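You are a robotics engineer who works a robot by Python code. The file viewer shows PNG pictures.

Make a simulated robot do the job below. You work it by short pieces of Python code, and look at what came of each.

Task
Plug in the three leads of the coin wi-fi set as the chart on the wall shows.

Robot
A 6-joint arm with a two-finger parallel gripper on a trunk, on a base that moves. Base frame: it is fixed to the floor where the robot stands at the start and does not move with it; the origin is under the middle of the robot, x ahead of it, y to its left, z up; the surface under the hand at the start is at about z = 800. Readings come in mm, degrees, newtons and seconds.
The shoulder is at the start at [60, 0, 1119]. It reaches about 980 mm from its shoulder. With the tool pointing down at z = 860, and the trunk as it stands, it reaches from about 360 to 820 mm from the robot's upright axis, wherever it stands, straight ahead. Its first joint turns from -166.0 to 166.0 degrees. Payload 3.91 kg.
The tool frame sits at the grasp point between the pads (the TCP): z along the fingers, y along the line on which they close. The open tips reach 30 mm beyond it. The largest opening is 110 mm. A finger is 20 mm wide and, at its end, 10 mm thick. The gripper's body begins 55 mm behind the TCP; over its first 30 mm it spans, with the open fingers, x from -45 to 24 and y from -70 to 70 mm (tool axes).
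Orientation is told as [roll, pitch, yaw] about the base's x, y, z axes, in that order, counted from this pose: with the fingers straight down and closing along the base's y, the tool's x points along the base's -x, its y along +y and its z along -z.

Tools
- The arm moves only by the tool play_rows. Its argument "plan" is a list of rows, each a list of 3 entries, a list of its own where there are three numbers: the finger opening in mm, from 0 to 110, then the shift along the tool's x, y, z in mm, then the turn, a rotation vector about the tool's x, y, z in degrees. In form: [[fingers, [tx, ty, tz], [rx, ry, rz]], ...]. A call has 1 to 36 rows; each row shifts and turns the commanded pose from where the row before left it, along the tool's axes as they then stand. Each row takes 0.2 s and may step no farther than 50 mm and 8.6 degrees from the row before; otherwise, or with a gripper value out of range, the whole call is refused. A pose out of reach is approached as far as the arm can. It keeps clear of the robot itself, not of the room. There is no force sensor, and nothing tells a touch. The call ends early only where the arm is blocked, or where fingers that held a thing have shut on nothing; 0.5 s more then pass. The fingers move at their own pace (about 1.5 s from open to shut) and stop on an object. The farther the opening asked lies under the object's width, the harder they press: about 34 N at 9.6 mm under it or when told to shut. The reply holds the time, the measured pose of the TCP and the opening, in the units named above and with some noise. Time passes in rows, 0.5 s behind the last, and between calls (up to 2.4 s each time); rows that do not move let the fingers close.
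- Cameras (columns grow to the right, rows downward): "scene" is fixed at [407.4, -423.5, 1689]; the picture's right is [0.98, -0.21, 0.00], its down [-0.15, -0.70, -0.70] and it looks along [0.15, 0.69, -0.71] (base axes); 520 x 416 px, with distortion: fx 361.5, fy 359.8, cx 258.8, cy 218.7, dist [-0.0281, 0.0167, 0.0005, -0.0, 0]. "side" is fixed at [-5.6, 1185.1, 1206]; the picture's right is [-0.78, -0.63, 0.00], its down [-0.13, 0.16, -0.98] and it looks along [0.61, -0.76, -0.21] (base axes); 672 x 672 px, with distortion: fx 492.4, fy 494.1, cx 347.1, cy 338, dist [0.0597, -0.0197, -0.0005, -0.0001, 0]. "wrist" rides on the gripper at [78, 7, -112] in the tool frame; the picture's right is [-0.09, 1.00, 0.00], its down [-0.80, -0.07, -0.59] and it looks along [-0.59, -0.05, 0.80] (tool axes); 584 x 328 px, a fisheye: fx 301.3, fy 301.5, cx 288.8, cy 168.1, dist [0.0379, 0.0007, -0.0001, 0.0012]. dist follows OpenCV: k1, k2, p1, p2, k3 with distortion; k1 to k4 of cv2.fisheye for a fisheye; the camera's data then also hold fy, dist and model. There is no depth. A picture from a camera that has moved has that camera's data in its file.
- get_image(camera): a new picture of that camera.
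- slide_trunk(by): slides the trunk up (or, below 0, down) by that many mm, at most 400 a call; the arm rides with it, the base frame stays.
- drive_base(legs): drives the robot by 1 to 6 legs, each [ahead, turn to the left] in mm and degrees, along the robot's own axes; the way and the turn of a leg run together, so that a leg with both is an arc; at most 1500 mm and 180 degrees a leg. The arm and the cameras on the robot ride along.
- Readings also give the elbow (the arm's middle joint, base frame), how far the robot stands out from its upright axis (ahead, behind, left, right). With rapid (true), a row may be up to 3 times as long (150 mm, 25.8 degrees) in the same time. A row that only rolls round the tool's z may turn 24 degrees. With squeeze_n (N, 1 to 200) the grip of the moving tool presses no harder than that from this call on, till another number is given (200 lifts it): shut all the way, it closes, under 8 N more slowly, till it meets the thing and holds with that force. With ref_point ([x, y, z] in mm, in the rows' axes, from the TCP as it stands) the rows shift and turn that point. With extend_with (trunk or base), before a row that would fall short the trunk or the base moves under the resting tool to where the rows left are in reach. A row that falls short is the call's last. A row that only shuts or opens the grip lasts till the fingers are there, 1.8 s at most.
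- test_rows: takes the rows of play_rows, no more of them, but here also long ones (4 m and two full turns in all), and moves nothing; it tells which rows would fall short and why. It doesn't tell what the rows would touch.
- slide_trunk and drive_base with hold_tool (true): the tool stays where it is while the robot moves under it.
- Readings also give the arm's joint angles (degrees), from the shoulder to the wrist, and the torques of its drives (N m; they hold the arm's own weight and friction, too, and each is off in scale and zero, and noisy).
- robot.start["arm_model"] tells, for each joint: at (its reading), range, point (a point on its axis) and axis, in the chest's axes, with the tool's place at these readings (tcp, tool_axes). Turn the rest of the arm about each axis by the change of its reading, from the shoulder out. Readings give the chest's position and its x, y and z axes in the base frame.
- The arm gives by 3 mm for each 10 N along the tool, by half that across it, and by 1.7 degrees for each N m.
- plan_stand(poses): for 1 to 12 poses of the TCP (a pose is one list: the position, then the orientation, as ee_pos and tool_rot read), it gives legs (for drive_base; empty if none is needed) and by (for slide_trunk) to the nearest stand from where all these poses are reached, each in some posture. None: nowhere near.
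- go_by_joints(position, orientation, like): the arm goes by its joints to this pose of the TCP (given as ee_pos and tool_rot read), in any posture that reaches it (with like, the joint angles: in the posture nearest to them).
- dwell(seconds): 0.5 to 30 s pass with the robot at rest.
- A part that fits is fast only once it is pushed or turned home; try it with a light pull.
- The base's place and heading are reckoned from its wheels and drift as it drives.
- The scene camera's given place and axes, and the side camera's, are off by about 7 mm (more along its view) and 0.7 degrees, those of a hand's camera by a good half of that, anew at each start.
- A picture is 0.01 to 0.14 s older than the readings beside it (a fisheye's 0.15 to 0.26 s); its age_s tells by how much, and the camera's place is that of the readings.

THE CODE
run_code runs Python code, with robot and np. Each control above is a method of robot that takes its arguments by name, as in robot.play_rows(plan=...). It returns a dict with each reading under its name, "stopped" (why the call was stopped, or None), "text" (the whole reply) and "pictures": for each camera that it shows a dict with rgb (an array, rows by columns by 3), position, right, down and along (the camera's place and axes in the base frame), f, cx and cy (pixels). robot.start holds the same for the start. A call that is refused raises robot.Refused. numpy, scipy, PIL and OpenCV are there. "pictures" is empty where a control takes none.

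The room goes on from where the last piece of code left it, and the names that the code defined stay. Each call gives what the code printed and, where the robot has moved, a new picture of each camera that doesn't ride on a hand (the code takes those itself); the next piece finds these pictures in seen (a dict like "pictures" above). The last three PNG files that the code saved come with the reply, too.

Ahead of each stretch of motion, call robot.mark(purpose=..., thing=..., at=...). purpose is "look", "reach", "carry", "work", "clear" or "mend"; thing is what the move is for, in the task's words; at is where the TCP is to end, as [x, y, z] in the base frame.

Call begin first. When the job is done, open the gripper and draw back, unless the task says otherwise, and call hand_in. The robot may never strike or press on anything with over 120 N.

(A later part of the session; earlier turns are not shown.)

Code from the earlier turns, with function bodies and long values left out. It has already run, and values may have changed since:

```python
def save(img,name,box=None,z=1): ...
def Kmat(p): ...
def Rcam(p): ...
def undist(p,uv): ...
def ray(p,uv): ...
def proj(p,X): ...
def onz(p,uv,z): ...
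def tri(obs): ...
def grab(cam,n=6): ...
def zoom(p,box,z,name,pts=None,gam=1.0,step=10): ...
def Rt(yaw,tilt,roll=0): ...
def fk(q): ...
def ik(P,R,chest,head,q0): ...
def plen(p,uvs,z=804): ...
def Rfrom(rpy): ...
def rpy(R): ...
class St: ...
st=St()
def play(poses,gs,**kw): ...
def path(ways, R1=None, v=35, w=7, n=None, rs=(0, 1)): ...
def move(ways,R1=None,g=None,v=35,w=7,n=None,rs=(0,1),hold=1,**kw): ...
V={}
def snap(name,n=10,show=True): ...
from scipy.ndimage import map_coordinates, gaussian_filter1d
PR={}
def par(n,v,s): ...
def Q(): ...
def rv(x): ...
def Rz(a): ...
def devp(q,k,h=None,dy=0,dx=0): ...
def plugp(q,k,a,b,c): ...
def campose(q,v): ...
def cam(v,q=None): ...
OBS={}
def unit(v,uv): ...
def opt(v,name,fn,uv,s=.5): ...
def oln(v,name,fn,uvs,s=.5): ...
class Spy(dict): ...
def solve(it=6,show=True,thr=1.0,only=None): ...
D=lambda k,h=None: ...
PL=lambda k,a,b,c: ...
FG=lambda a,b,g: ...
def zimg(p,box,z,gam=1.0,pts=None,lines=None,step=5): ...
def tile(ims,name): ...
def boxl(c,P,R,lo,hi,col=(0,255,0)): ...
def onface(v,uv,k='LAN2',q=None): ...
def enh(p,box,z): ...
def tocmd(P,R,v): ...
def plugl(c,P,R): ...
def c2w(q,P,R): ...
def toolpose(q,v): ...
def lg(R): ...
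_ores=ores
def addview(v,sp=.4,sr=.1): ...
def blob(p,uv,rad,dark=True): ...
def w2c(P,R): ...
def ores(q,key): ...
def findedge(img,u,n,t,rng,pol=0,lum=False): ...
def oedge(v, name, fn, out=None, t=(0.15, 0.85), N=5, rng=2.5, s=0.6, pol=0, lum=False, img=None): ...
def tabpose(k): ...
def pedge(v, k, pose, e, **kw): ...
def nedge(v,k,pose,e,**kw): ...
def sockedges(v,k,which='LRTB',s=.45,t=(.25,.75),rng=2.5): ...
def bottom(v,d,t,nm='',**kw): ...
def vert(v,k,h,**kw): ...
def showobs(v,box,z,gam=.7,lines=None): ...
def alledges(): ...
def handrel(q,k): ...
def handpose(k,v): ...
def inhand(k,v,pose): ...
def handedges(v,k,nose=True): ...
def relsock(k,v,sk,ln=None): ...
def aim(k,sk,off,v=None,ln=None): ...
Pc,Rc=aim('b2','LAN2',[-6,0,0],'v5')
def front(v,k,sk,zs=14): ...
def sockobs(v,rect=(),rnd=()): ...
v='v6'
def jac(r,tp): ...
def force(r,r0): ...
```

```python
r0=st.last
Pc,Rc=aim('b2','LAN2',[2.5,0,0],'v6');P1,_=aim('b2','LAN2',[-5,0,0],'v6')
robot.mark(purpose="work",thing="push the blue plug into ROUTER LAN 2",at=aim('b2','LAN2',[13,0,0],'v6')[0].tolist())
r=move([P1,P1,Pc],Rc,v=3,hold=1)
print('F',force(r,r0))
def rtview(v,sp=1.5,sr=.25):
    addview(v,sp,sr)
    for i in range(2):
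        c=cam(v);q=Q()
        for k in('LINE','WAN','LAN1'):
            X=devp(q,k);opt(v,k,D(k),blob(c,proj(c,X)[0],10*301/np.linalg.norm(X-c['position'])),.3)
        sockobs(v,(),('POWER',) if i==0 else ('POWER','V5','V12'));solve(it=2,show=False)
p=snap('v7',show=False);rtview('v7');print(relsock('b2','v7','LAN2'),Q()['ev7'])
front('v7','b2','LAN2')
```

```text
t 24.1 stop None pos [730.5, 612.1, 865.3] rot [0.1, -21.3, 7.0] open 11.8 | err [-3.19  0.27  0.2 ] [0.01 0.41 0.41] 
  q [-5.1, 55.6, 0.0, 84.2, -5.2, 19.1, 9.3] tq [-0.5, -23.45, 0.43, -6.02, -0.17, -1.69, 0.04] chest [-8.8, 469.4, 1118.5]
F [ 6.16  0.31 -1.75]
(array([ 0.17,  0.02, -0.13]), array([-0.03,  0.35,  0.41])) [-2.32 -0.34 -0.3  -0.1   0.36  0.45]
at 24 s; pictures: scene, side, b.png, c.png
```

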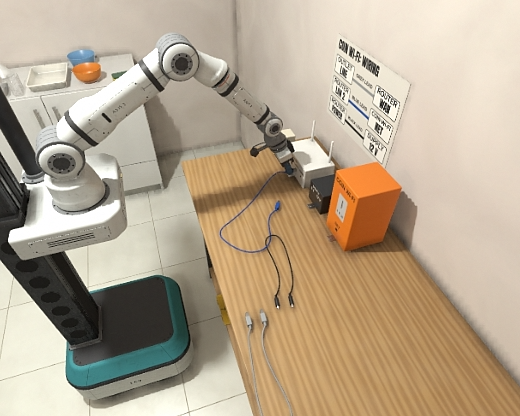

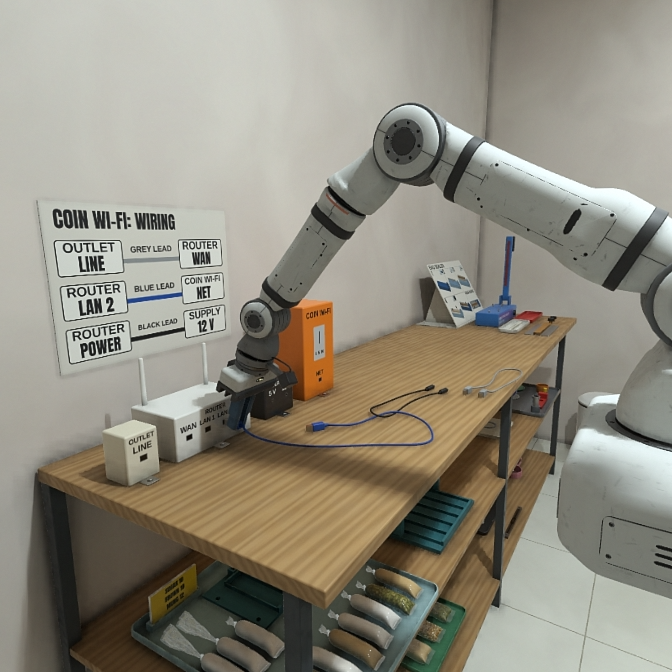

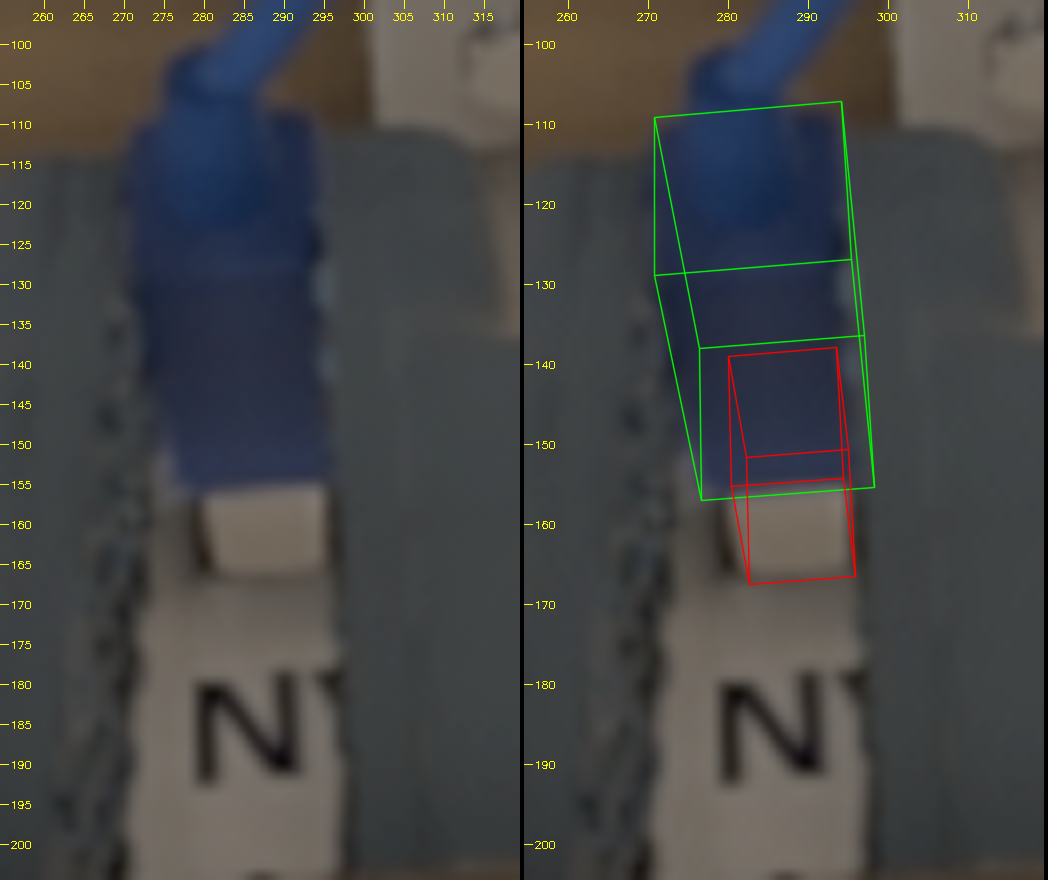

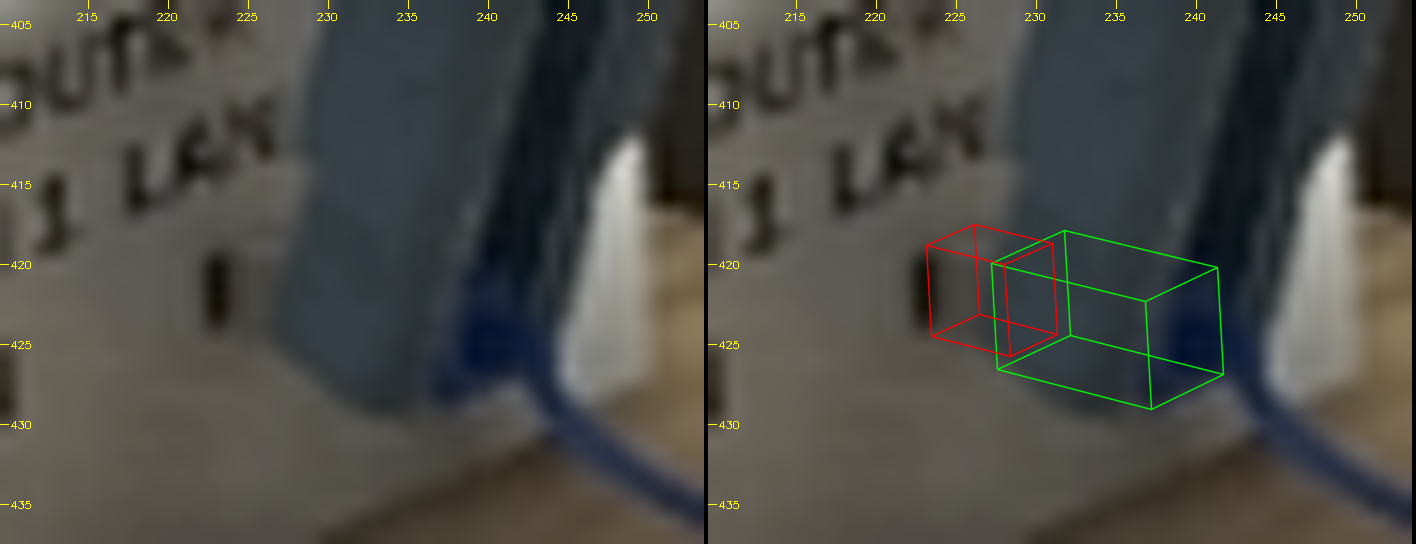

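```python
r=move([st.P+Rz(6.93)@[3,0,0]],v=3,hold=1)
print('F',force(r,r0))
p=snap('v8',show=False);rtview('v8',4,.6);print(relsock('b2','v8','LAN2'),Q()['ev8'])
front('v8','b2','LAN2')
```

```text
t 24.8 stop None pos [730.8, 612.2, 865.3] rot [0.0, -21.0, 7.0] open 11.8 | err [-5.87  0.01  0.2 ] [-0.12  0.7   0.37] 
  q [-5.1, 55.9, 0.0, 83.7, -5.3, 19.7, 9.4] tq [0.18, -24.14, 0.44, -7.68, -0.25, -2.52, 0.04] chest [-10.0, 470.7, 1119.6]
F [10.37 -0.32 -2.43]
(array([ 0.38, -0.12, -0.36]), array([-0.04,  0.61,  0.43])) [-4.87 -0.77 -0.36 -0.15  0.62  0.43]
at 25 s; pictures: scene, side, b.png, c.png
```

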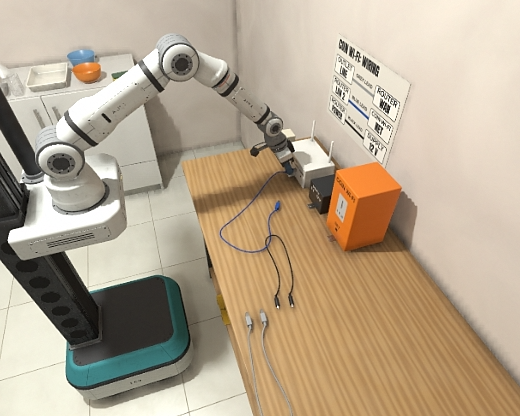

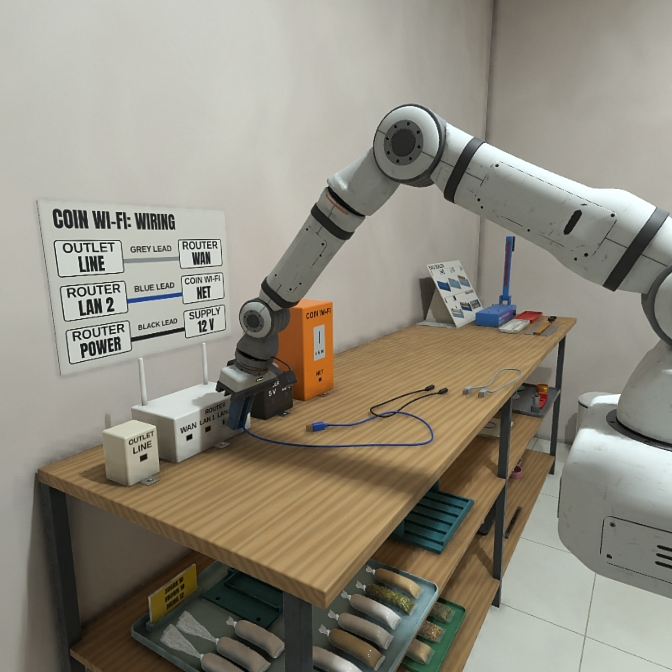

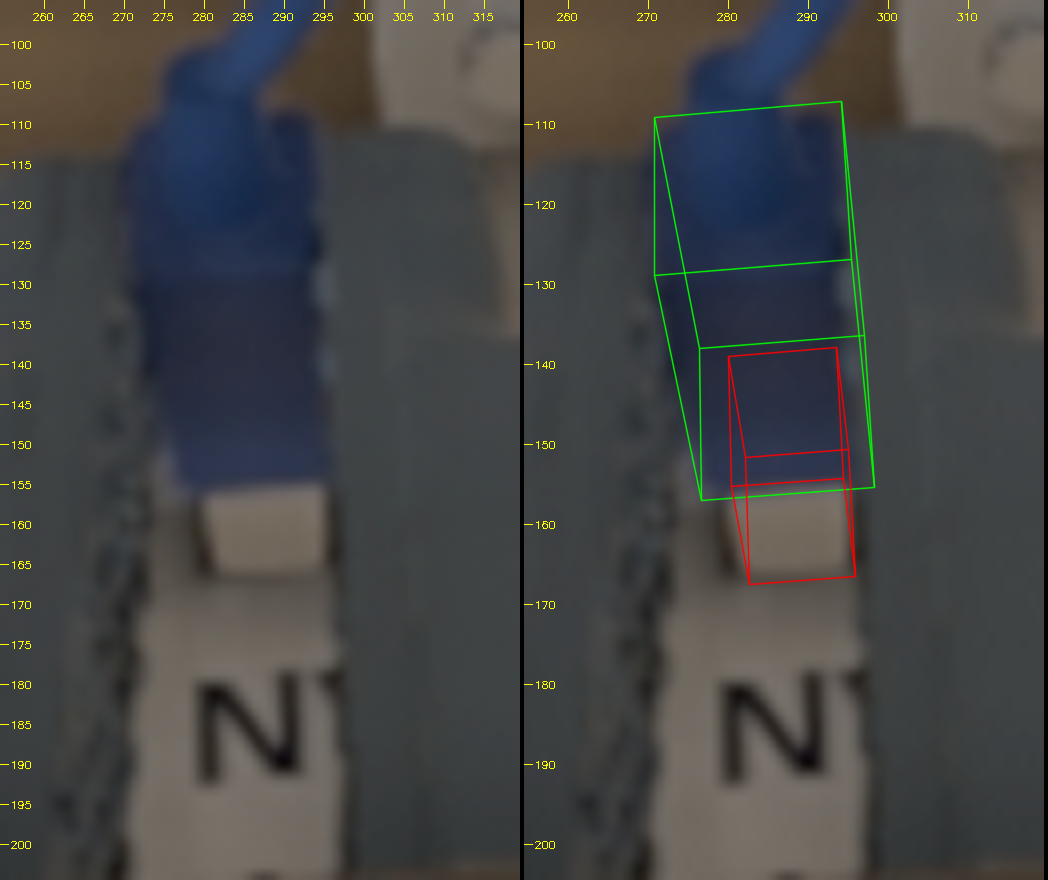

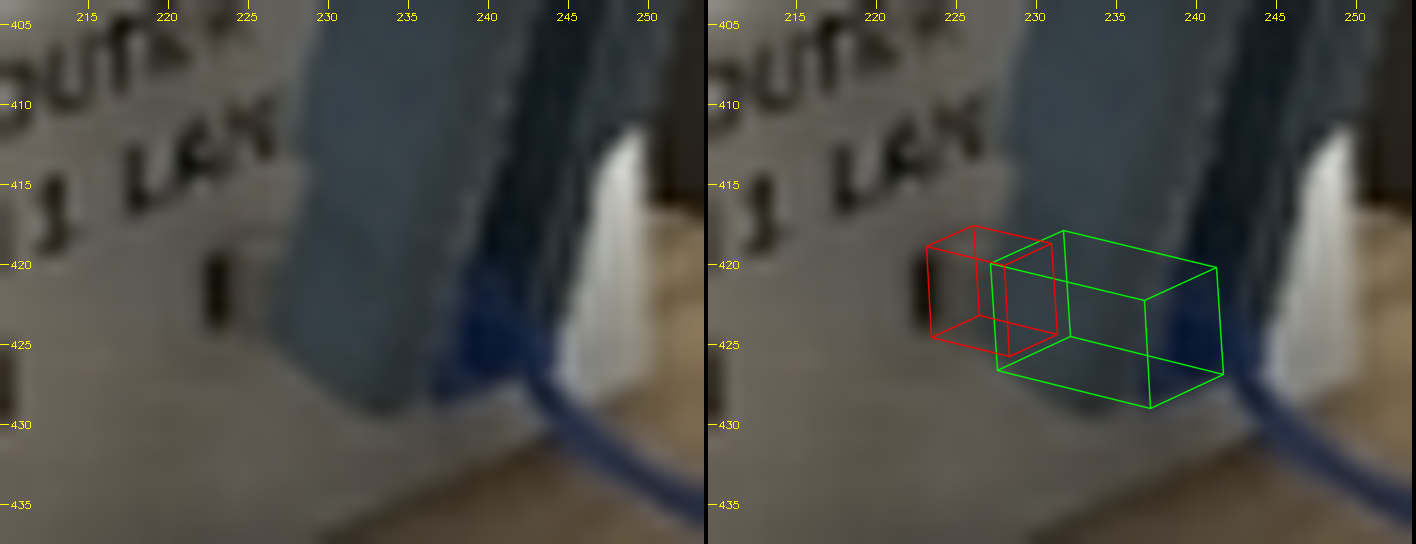

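```python
q=Q();Rd=Rz(q['dev'][2])
Pc,Rc=aim('b2','LAN2',[-48,-13,-q['hs'][0]+q['plug'][2]/2+.3],'v6')
robot.mark(purpose="mend",thing="set the blue plug down to turn it onto its flat side",at=Pc.tolist())
r=move([st.P+Rd@[-45,0,0],Pc+[0,0,22],Pc],Rc,v=14,hold=1)
print('F',force(r,r0))
# open to 30 while the hand shifts so that the right pad stays beside the plug
r=play([(st.P,st.R)],[30])
p=snap('v9');addview('v9')
tile([zimg(p,(225,85,345,185),9,.6)],'b.png')
```

```text
t 26.5 stop None pos [685.2, 592.4, 833.5] rot [-0.1, -21.5, 6.6] open 11.8 | err [-0.01 -0.63 -0.02] [-0.11  0.2   0.01] 
  q [-4.3, 54.2, 0.0, 94.9, -10.2, 9.4, 14.1] tq [-1.04, -21.61, 0.37, -3.12, -0.01, -0.38, 0.02] chest [-8.7, 471.3, 1119.2]
F [-0.02  0.75 -2.01]
t 27.3 stop None pos [685.3, 592.7, 833.1] rot [-0.1, -21.5, 6.6] open 29.8 | err [ 0.09 -0.33 -0.42] [-0.11  0.2   0.01] 
  q [-4.3, 54.3, 0.0, 94.9, -10.3, 9.4, 14.2] tq [-0.35, -21.68, 0.53, -3.55, 0.04, -0.39, 0.01] chest [-8.7, 471.4, 1119.2]
at 27 s; pictures: scene, side, a.png, b.png
```

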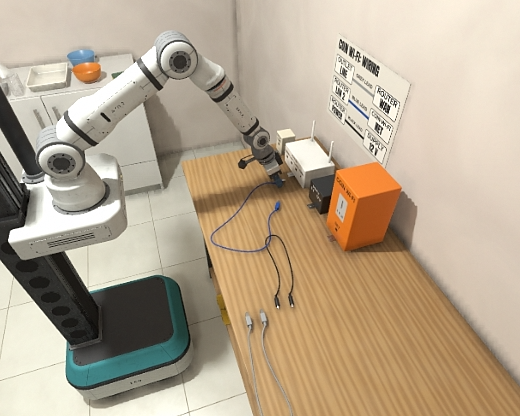

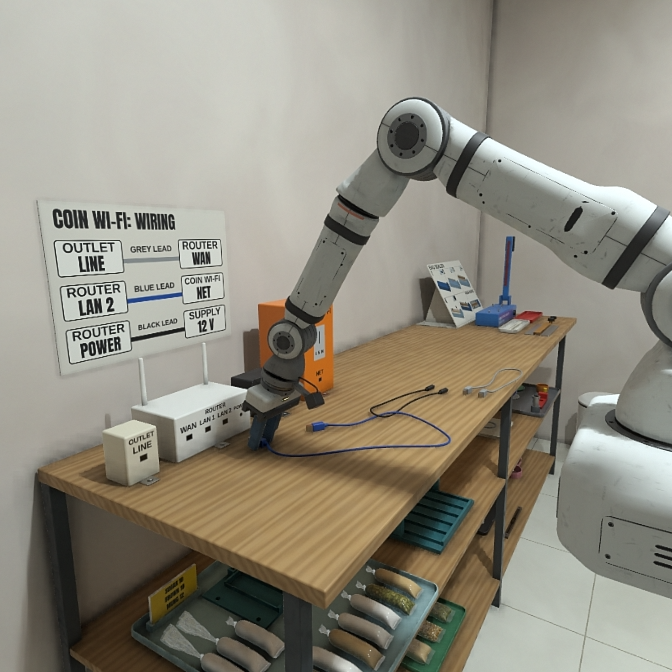

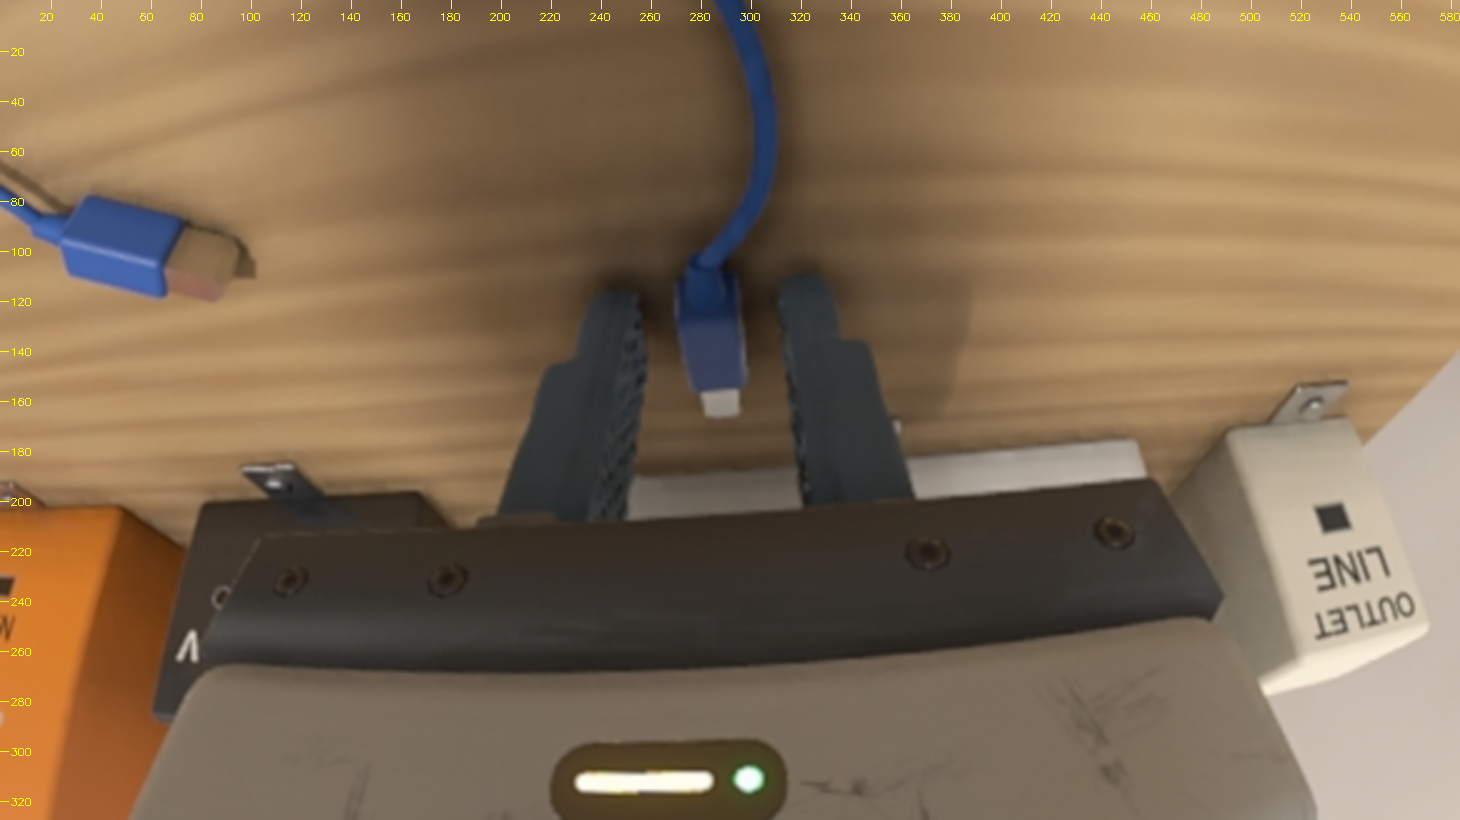

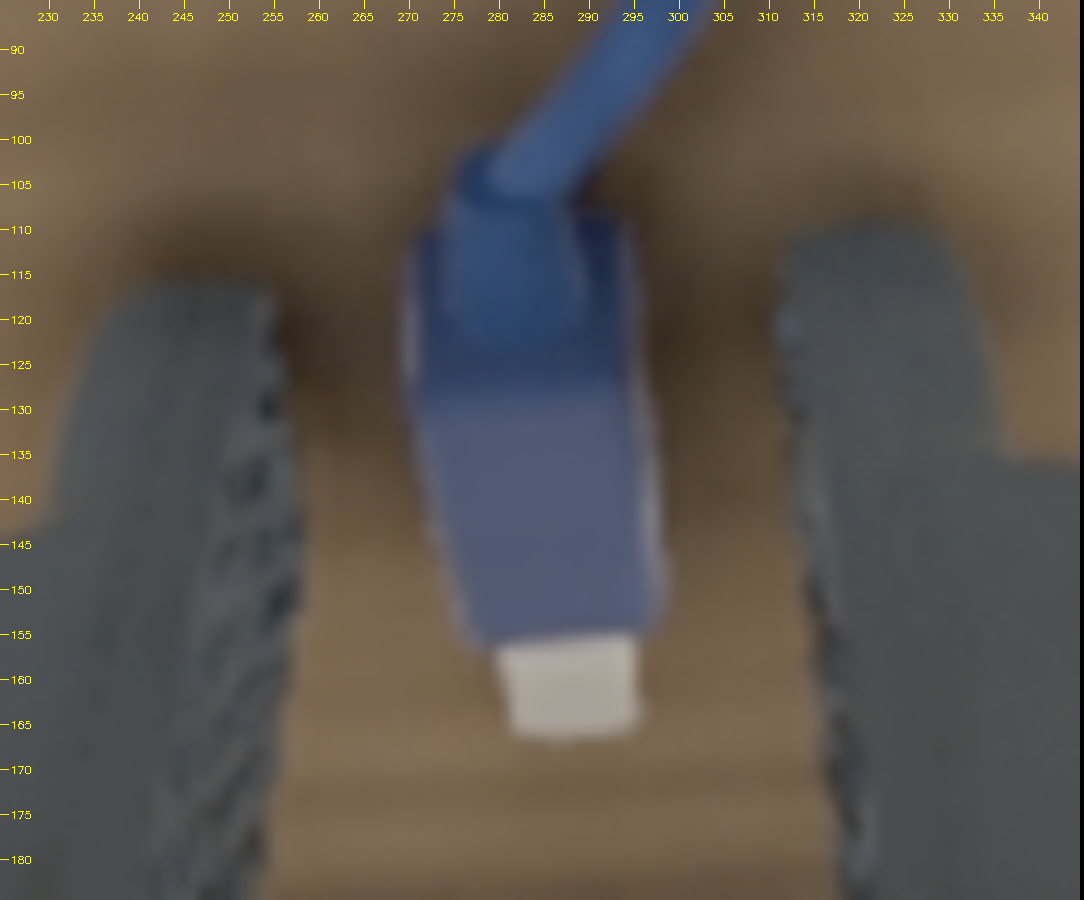

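```python
EP={'cur':None,'n':0}
def epoch():
    EP['n']+=1;EP['cur']='ep%d'%EP['n'];par(EP['cur'],np.zeros(6),[1.5,1.5,.7,.06,.06,.15])
def toolpose(q,v):
    P,R=c2w(q,V[v]['cP'],V[v]['cR']);e=V[v].get('ep')
    if e: P=P+q[e][:3];R=rv(q[e][3:])@R
    return P+q['e'+v][:3],rv(q['e'+v][3:])@R
def addview(v,sp=.4,sr=.1):
    par('e'+v,np.zeros(6),[sp]*3+[sr]*3);V[v]['ep']=EP['cur'];OBS.pop((v,'pose'),None)
OBS.pop(('v8','pose'))
epoch();addview('v9');v='v9'
for i in range(2):
    opt(v,'LINE',D('LINE'),blob(V[v],(533,206),10),.3)
    bottom(v,'rt',(.55,.95),'b',rng=3.5);bottom(v,'rt',(.2,.38),'a',rng=3.5);bottom(v,'su',(.08,.3),'a',N=3,rng=3.5);bottom(v,'su',(.72,.92),'b',N=3,rng=3.5)
    for e in[(0,1,-1),(0,-1,1),(-1,0,1)]: pedge(v,'b1',tabpose('b1'),e,rng=3.5)
    vert(v,'ouL',(22,65),rng=3);vert(v,'suR',(25,65),rng=3)
    solve(it=3,only=['he','z0','ep1','ev9','plug'],thr=2.4)
def tiprows(Pp,yaw,R,g,v,h=10.5,side=1,xo=-1,a1=62):
    # Pp: plug centre on the bench; side=+1 tips it to its left
    Rp=Rz(yaw);cor=np.array([9.6,-side*(g/2+.1),30]);rad=np.hypot(12,h);a0=np.arctan2(h,12)
    pts=[(-14.5,h-1.6),(-12.3,h-.2)]+[(-(rad+.5*t)*np.cos(a0+np.radians(a1)*t),(rad+.5*t)*np.sin(a0+np.radians(a1)*t)) for t in np.linspace(0,1,7)[1:]]
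    return [tocmd(Pp+Rp@[xo,side*(6+y),z]-R@cor,R,v) for y,z in pts]
q=Q();A,Ra=handpose('b2','v9')(q);print(A-[0,0,q['z0'][0]]);A[2]=q['z0'][0];yw=lg(Ra)[2];Rn=toolpose(q,'v9')[1]
ps=tiprows(A,yw,Rn,30,'v9');print([x[0]-st.P for x in ps])
robot.mark(purpose="work",thing="tip the blue plug onto its flat side",at=ps[-1][0].tolist())
ps=[((st.P+ps[0][0])/2,st.R)]+ps+[ps[-1]]
play(ps,[30]*len(ps))
p=snap('v10');addview('v10')
tile([zimg(p,(205,60,345,170),9,.6)],'b.png')
tile([zimg(p['side'],(215,400,295,465),12,.8)],'c.png')
```

```text
he [ 0.27  1.87 -3.58 -0.22  0.31  0.15] +- [0.35 0.28 0.56 0.07 0.08 0.09]
z0 [800.47] +- [0.45]
plug [24.88 12.3  13.75] +- [0.31 0.11 0.29]
ev9 [-0.01 -0.08 -0.17 -0.02  0.01 -0.01] +- [0.39 0.39 0.35 0.08 0.09 0.09]
ep1 [-0.08 -1.09 -0.51 -0.01  0.   -0.02] +- [0.48 0.62 0.41 0.06 0.06 0.11]
  res ('v3', 'suR') [ 2.54 -0.46]
  res ('v9', ('b1', (-1, 0, 1))) [-0.36 -0.32 -0.25  0.36  2.6 ]
he [ 0.27  1.87 -3.59 -0.22  0.31  0.15] +- [0.35 0.28 0.56 0.07 0.08 0.09]
z0 [800.46] +- [0.45]
plug [24.87 12.3  13.75] +- [0.31 0.11 0.29]
ev9 [-0.01 -0.08 -0.16 -0.02  0.01 -0.01] +- [0.39 0.39 0.35 0.08 0.09 0.09]
ep1 [-0.11 -1.13 -0.5  -0.01  0.   -0.02] +- [0.48 0.62 0.41 0.06 0.06 0.11]
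  res ('v3', 'suR') [ 2.49 -0.49]
[696.3  594.15   6.83]
[array([8.09, 7.83, 8.06]), array([ 7.84, 10.01,  9.46]), array([ 7.57, 12.32, 11.71]), array([ 7.29, 14.68, 13.37]), array([ 6.98, 17.31, 14.58]), array([ 6.65, 20.12, 15.3 ]), array([ 6.31, 23.04, 15.5 ]), array([ 5.97, 25.95, 15.17])]
t 29.4 stop None pos [691.6, 619.2, 847.5] rot [-0.1, -21.5, 6.6] open 29.8 | err [ 0.43  0.21 -1.19] [-0.11  0.2   0.01] 
  q [-6.7, 53.6, 0.0, 92.9, -12.1, 12.3, 18.1] tq [-0.62, -21.86, 0.51, -3.82, -0.08, -0.41, 0.02] chest [-8.6, 471.5, 1119.2]
at 29 s; pictures: scene, side, a.png, b.png, c.png
```

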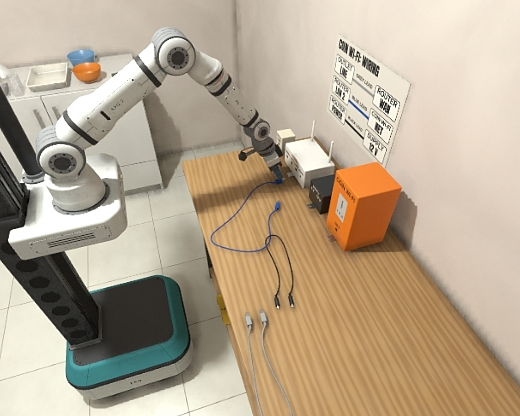

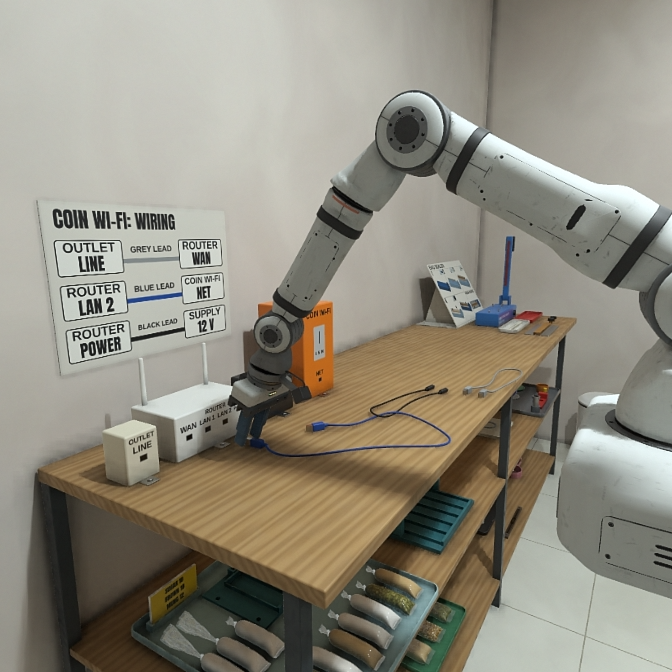

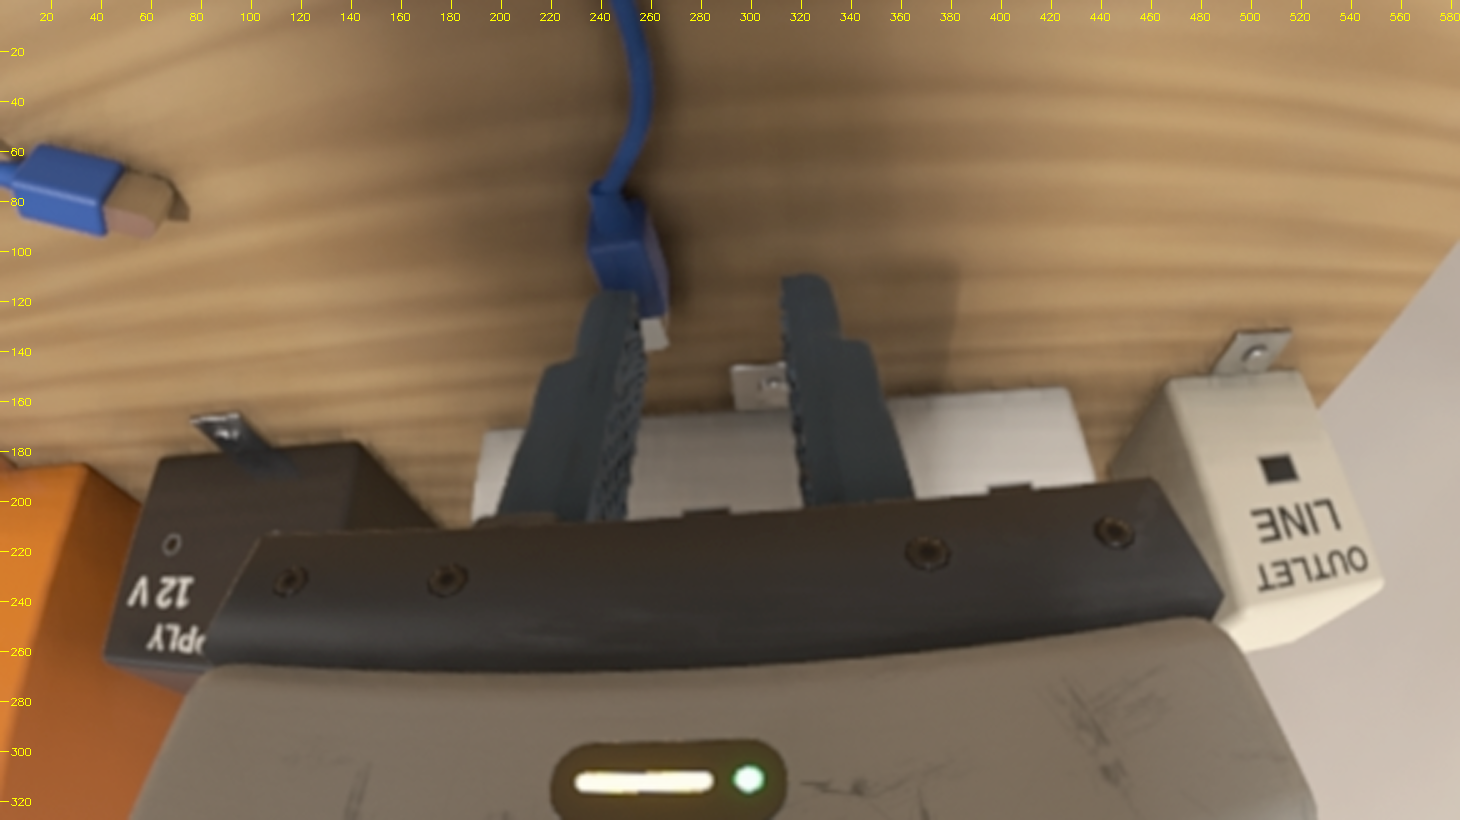

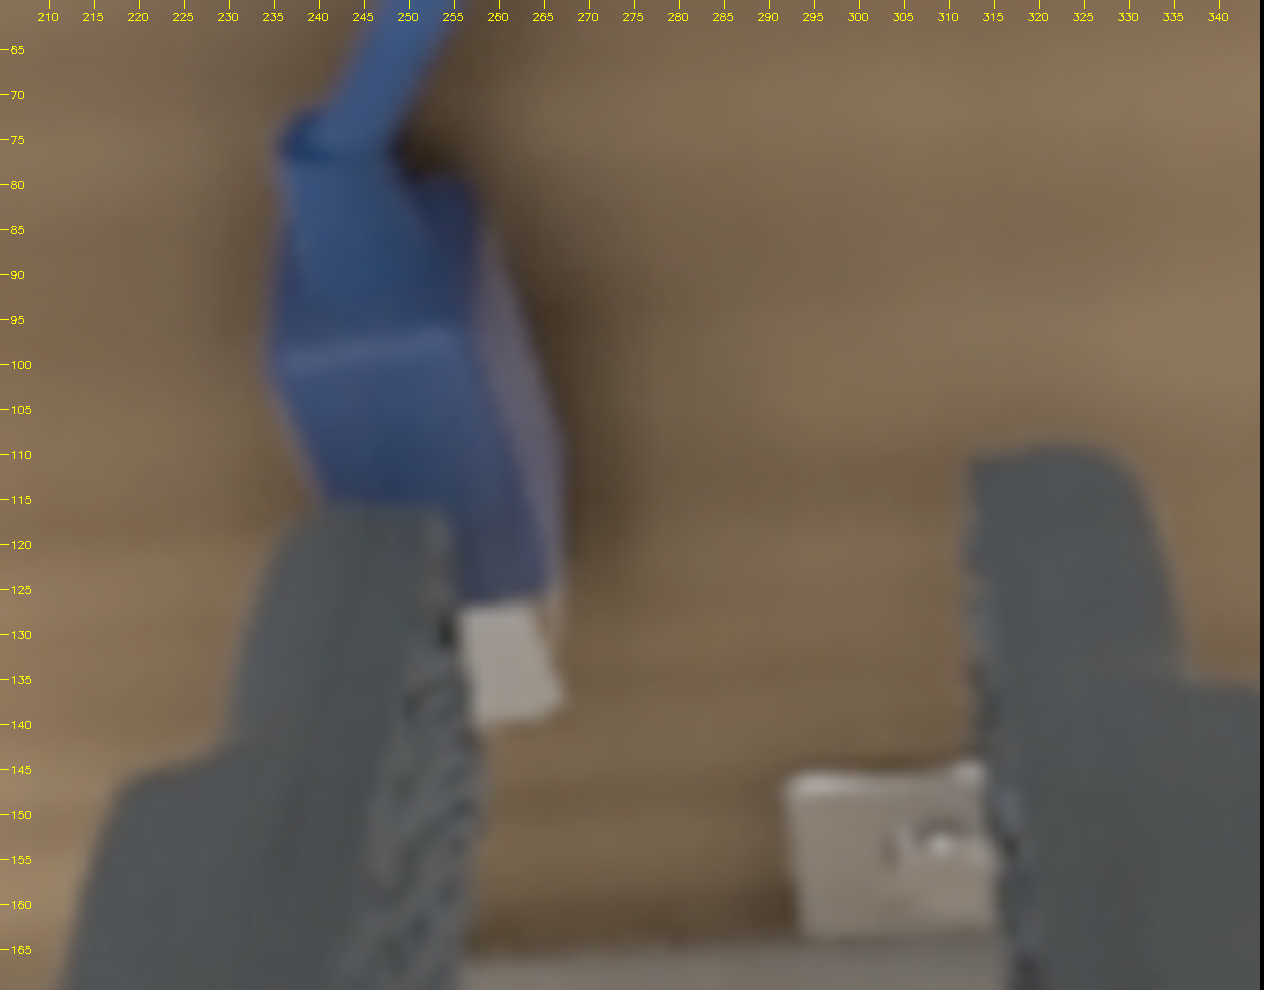

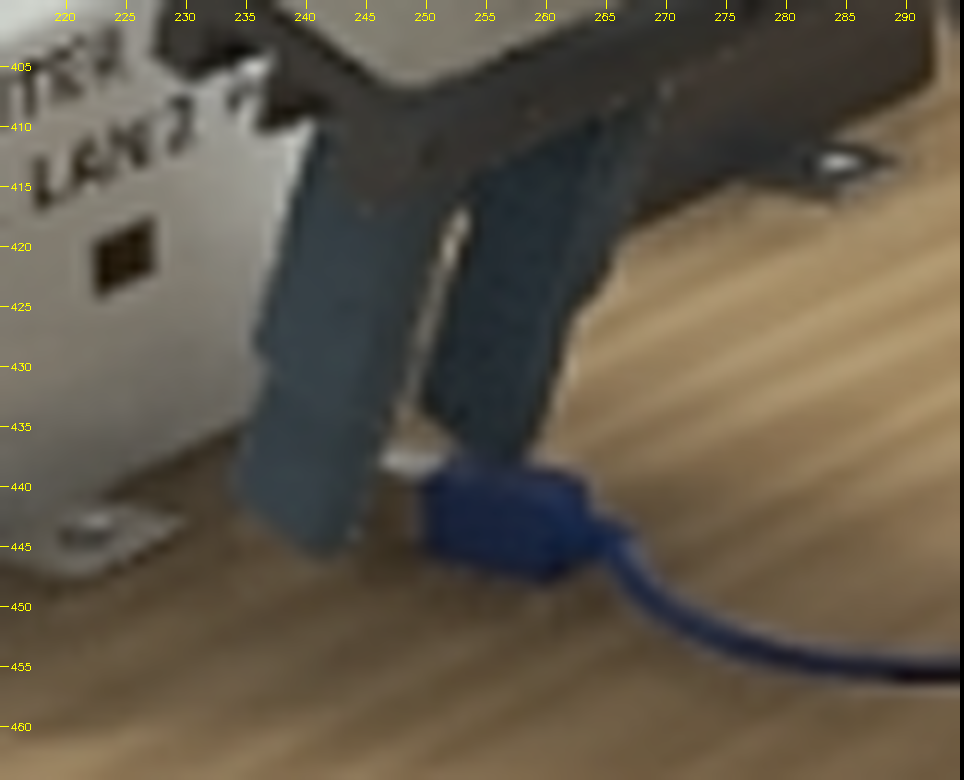

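```python
v='v10'
def lowview(v,line=True,v12=True,b1=False):
    for i in range(2):
        c=cam(v);q=Q()
        if line: opt(v,'LINE',D('LINE'),blob(c,proj(c,devp(q,'LINE'))[0],10),.3)
        if v12 and i: sockobs(v,(),('V12',))
        bottom(v,'rt',(.75,.95),'b',rng=3.5);bottom(v,'su',(.08,.3),'a',N=3,rng=3.5);bottom(v,'su',(.72,.92),'b',N=3,rng=3.5)
        if b1:
            for e in[(0,1,-1),(0,-1,1)]: pedge(v,'b1',tabpose('b1'),e,rng=3.5)
        vert(v,'ouL',(22,65),rng=3);vert(v,'suR',(25,65),rng=3);solve(it=2,show=False)
lowview(v,b1=True)
par('b2a',[696,600,8],8)
for a,b,c_,x,y in [(-1,1,0,257,78.5),(-1,-1,1,234.3,99.8),(-1,1,1,255.8,96.8),(1,1,1,265.5,126.3)]: opt(v,('b2a',a,b,c_),PL('b2a',a,b,c_),(x,y),1)
solve(it=3,only=['b2a'],thr=3)
tp=tabpose('b2a');pedge(v,'b2a',tp,(-1,-1,0),t=(.6,.9),N=2);pedge(v,'b2a',tp,(0,-1,1),t=(.1,.4),N=3);pedge(v,'b2a',tp,(1,0,1),t=(.7,.85),N=2);nedge(v,'b2a',tp,(0,1,1),t=(.45,.8),N=3);pedge(v,'b2a',tp,(0,1,-1))
solve(it=3,only=['b2a','ev10'],thr=3)
q=Q();tile([showobs(v,(205,60,345,170),8,.6,lines=plugl(cam(v),*tp(q)))],'b.png')
P,R=toolpose(q,v);print('corner rel plug',tp(q)[1].T@(P+R@[9.6,-15,30]-plugp(q,'b2a',0,0,0)))
```

```text
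b2a [696.57 599.44   9.64] +- [0.6  0.57 1.46]
ev10 [-0.06 -0.77  0.61 -0.06  0.03 -0.09] +- [0.3  0.34 0.29 0.07 0.09 0.08]
b2a [696.6  599.73  10.95] +- [0.51 0.47 0.55]
corner rel plug [-2.14  2.86 17.22]
at 29 s; pictures: b.png
```

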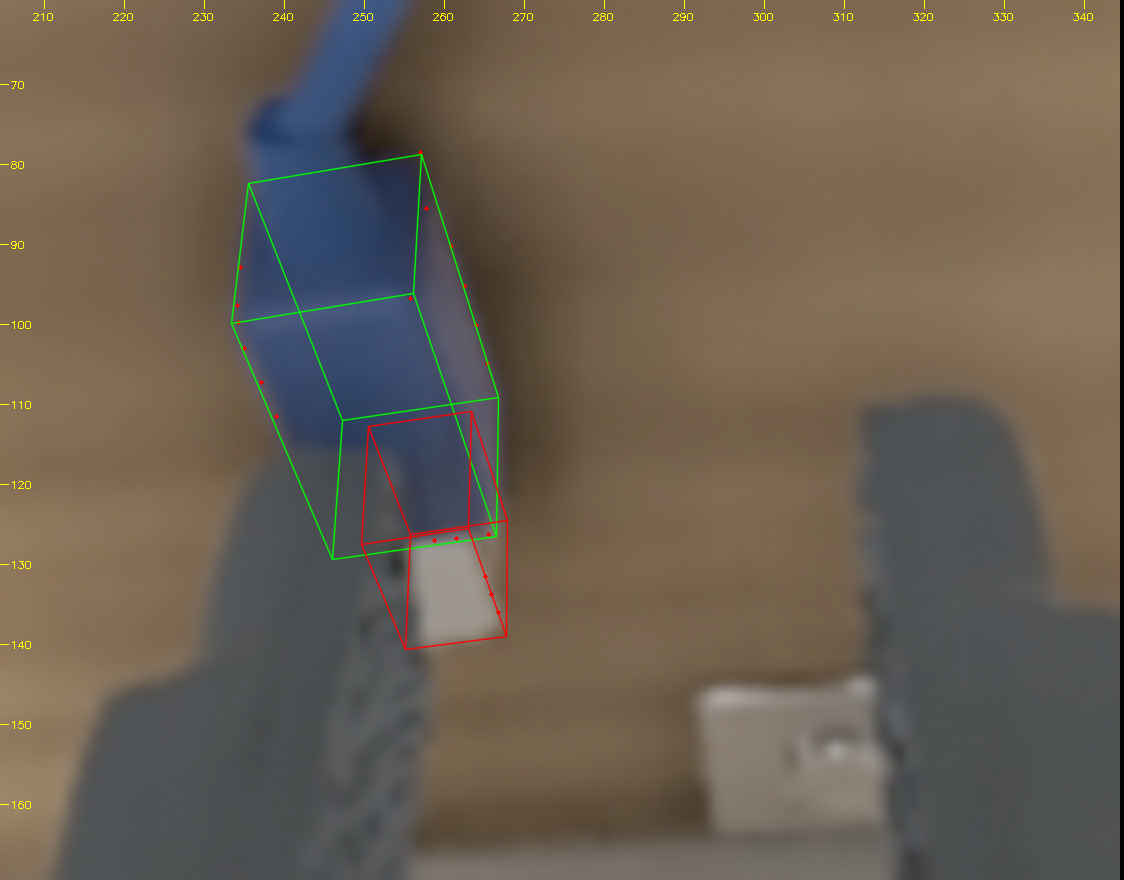

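```python
def bookpose(k,R,g,v,y,z,xo=-3):
    # y: to the plug's right of its bottom right edge, z: over the bench; for the right finger's lowest inner corner
    q=Q();return tocmd(plugp(q,k,0,0,0)+Rz(q[k][2])@[xo,-6-y,z]-R@[9.6,-(g/2),30],R,v)
def arc(a,rad=12.7): return rad*np.sin(np.radians(a))*1.08,rad*np.cos(np.radians(a))
q=Q();Rn=Rt(q['b2a'][2],21.7)
pts_=[(-5.5,16.5),(-3.2,15),arc(-13),arc(-4),arc(8),arc(20),arc(32)]
ps=[bookpose('b2a',Rn,30,'v10',*x) for x in pts_]
r0=st.last
robot.mark(purpose="work",thing="roll the blue plug onto its flat side",at=bookpose('b2a',Rn,30,'v10',*arc(62))[0].tolist())
r=play(ps,[30]*len(ps));print(force(r,r0))
p=snap('v11',show=False);addview('v11',.8,.15)
tile([zimg(p,(205,60,345,170),9,.6)],'b.png')
tile([zimg(p['side'],(215,400,295,465),12,.8)],'c.png')
```

```text
t 31.2 stop None pos [691.5, 602.6, 845.6] rot [-0.5, -21.9, 11.5] open 30.3 | err [-0.76 -0.01  3.34] [-0.49 -0.25  0.33] 
  q [-4.5, 53.6, 0.0, 93.5, -1.8, 11.1, 1.4] tq [-2.33, -17.26, 0.62, -1.88, 0.32, 0.03, 0.05] chest [-7.7, 470.3, 1119.8]
[ 1.1   2.54 -7.32]
at 31 s; pictures: scene, side, b.png, c.png
```

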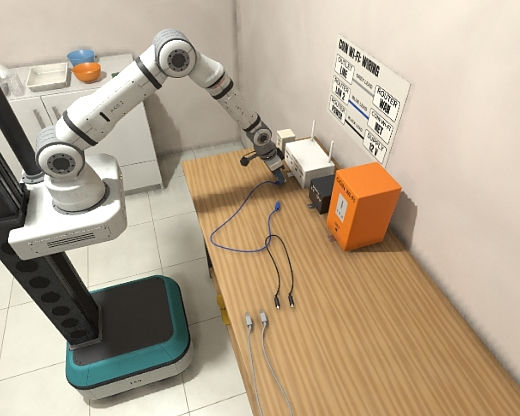

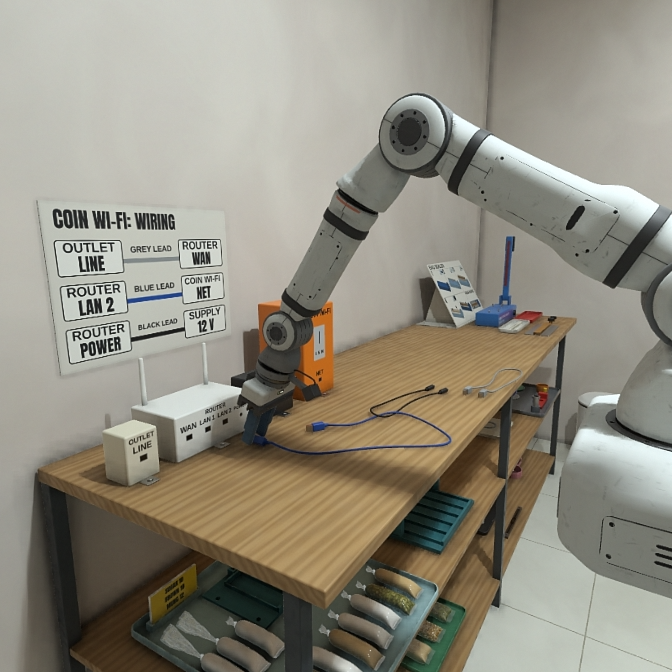

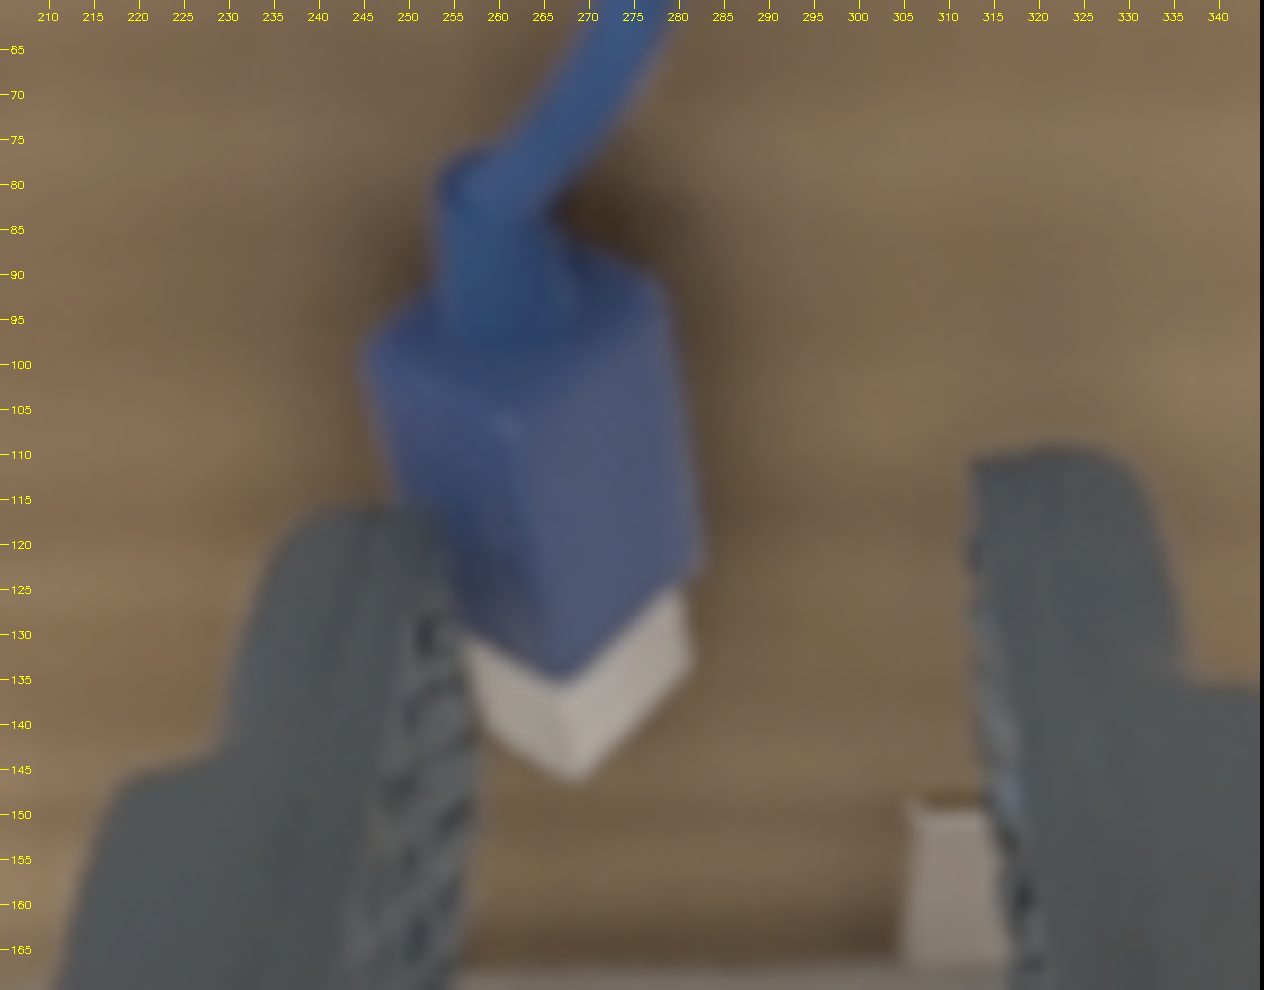

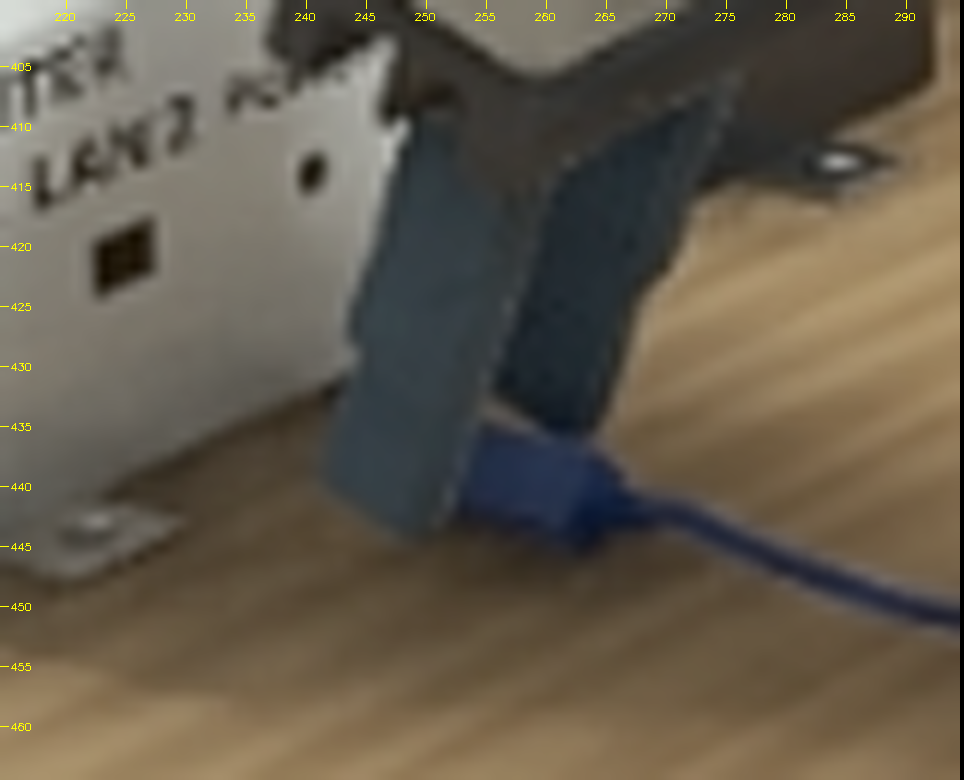

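```python
ps=[bookpose('b2a',Rn,30,'v10',*x) for x in [(9.5,10.4),(11.7,9),(13.3,7.2),(14.5,5.5),(15.3,4.5)]]
r=play(ps,[30]*len(ps));print(force(r,r0))
epoch()
p=snap('v12');addview('v12')
tile([zimg(p,(205,60,345,170),9,.6)],'b.png')
tile([zimg(p['side'],(225,400,305,465),12,.8)],'c.png')
```

```text
t 32.7 stop None pos [694.7, 595.1, 835.5] rot [-0.1, -21.6, 11.3] open 30.0 | err [ 0.91  0.38 -0.49] [-0.18  0.12  0.28] 
  q [-3.6, 54.7, 0.0, 93.2, 1.4, 10.5, -2.3] tq [-0.15, -21.63, 0.54, -3.71, 0.15, -0.45, -0.01] chest [-8.5, 469.5, 1119.8]
[ 0.26 -0.56 -0.47]
at 33 s; pictures: scene, side, a.png, b.png, c.png
```

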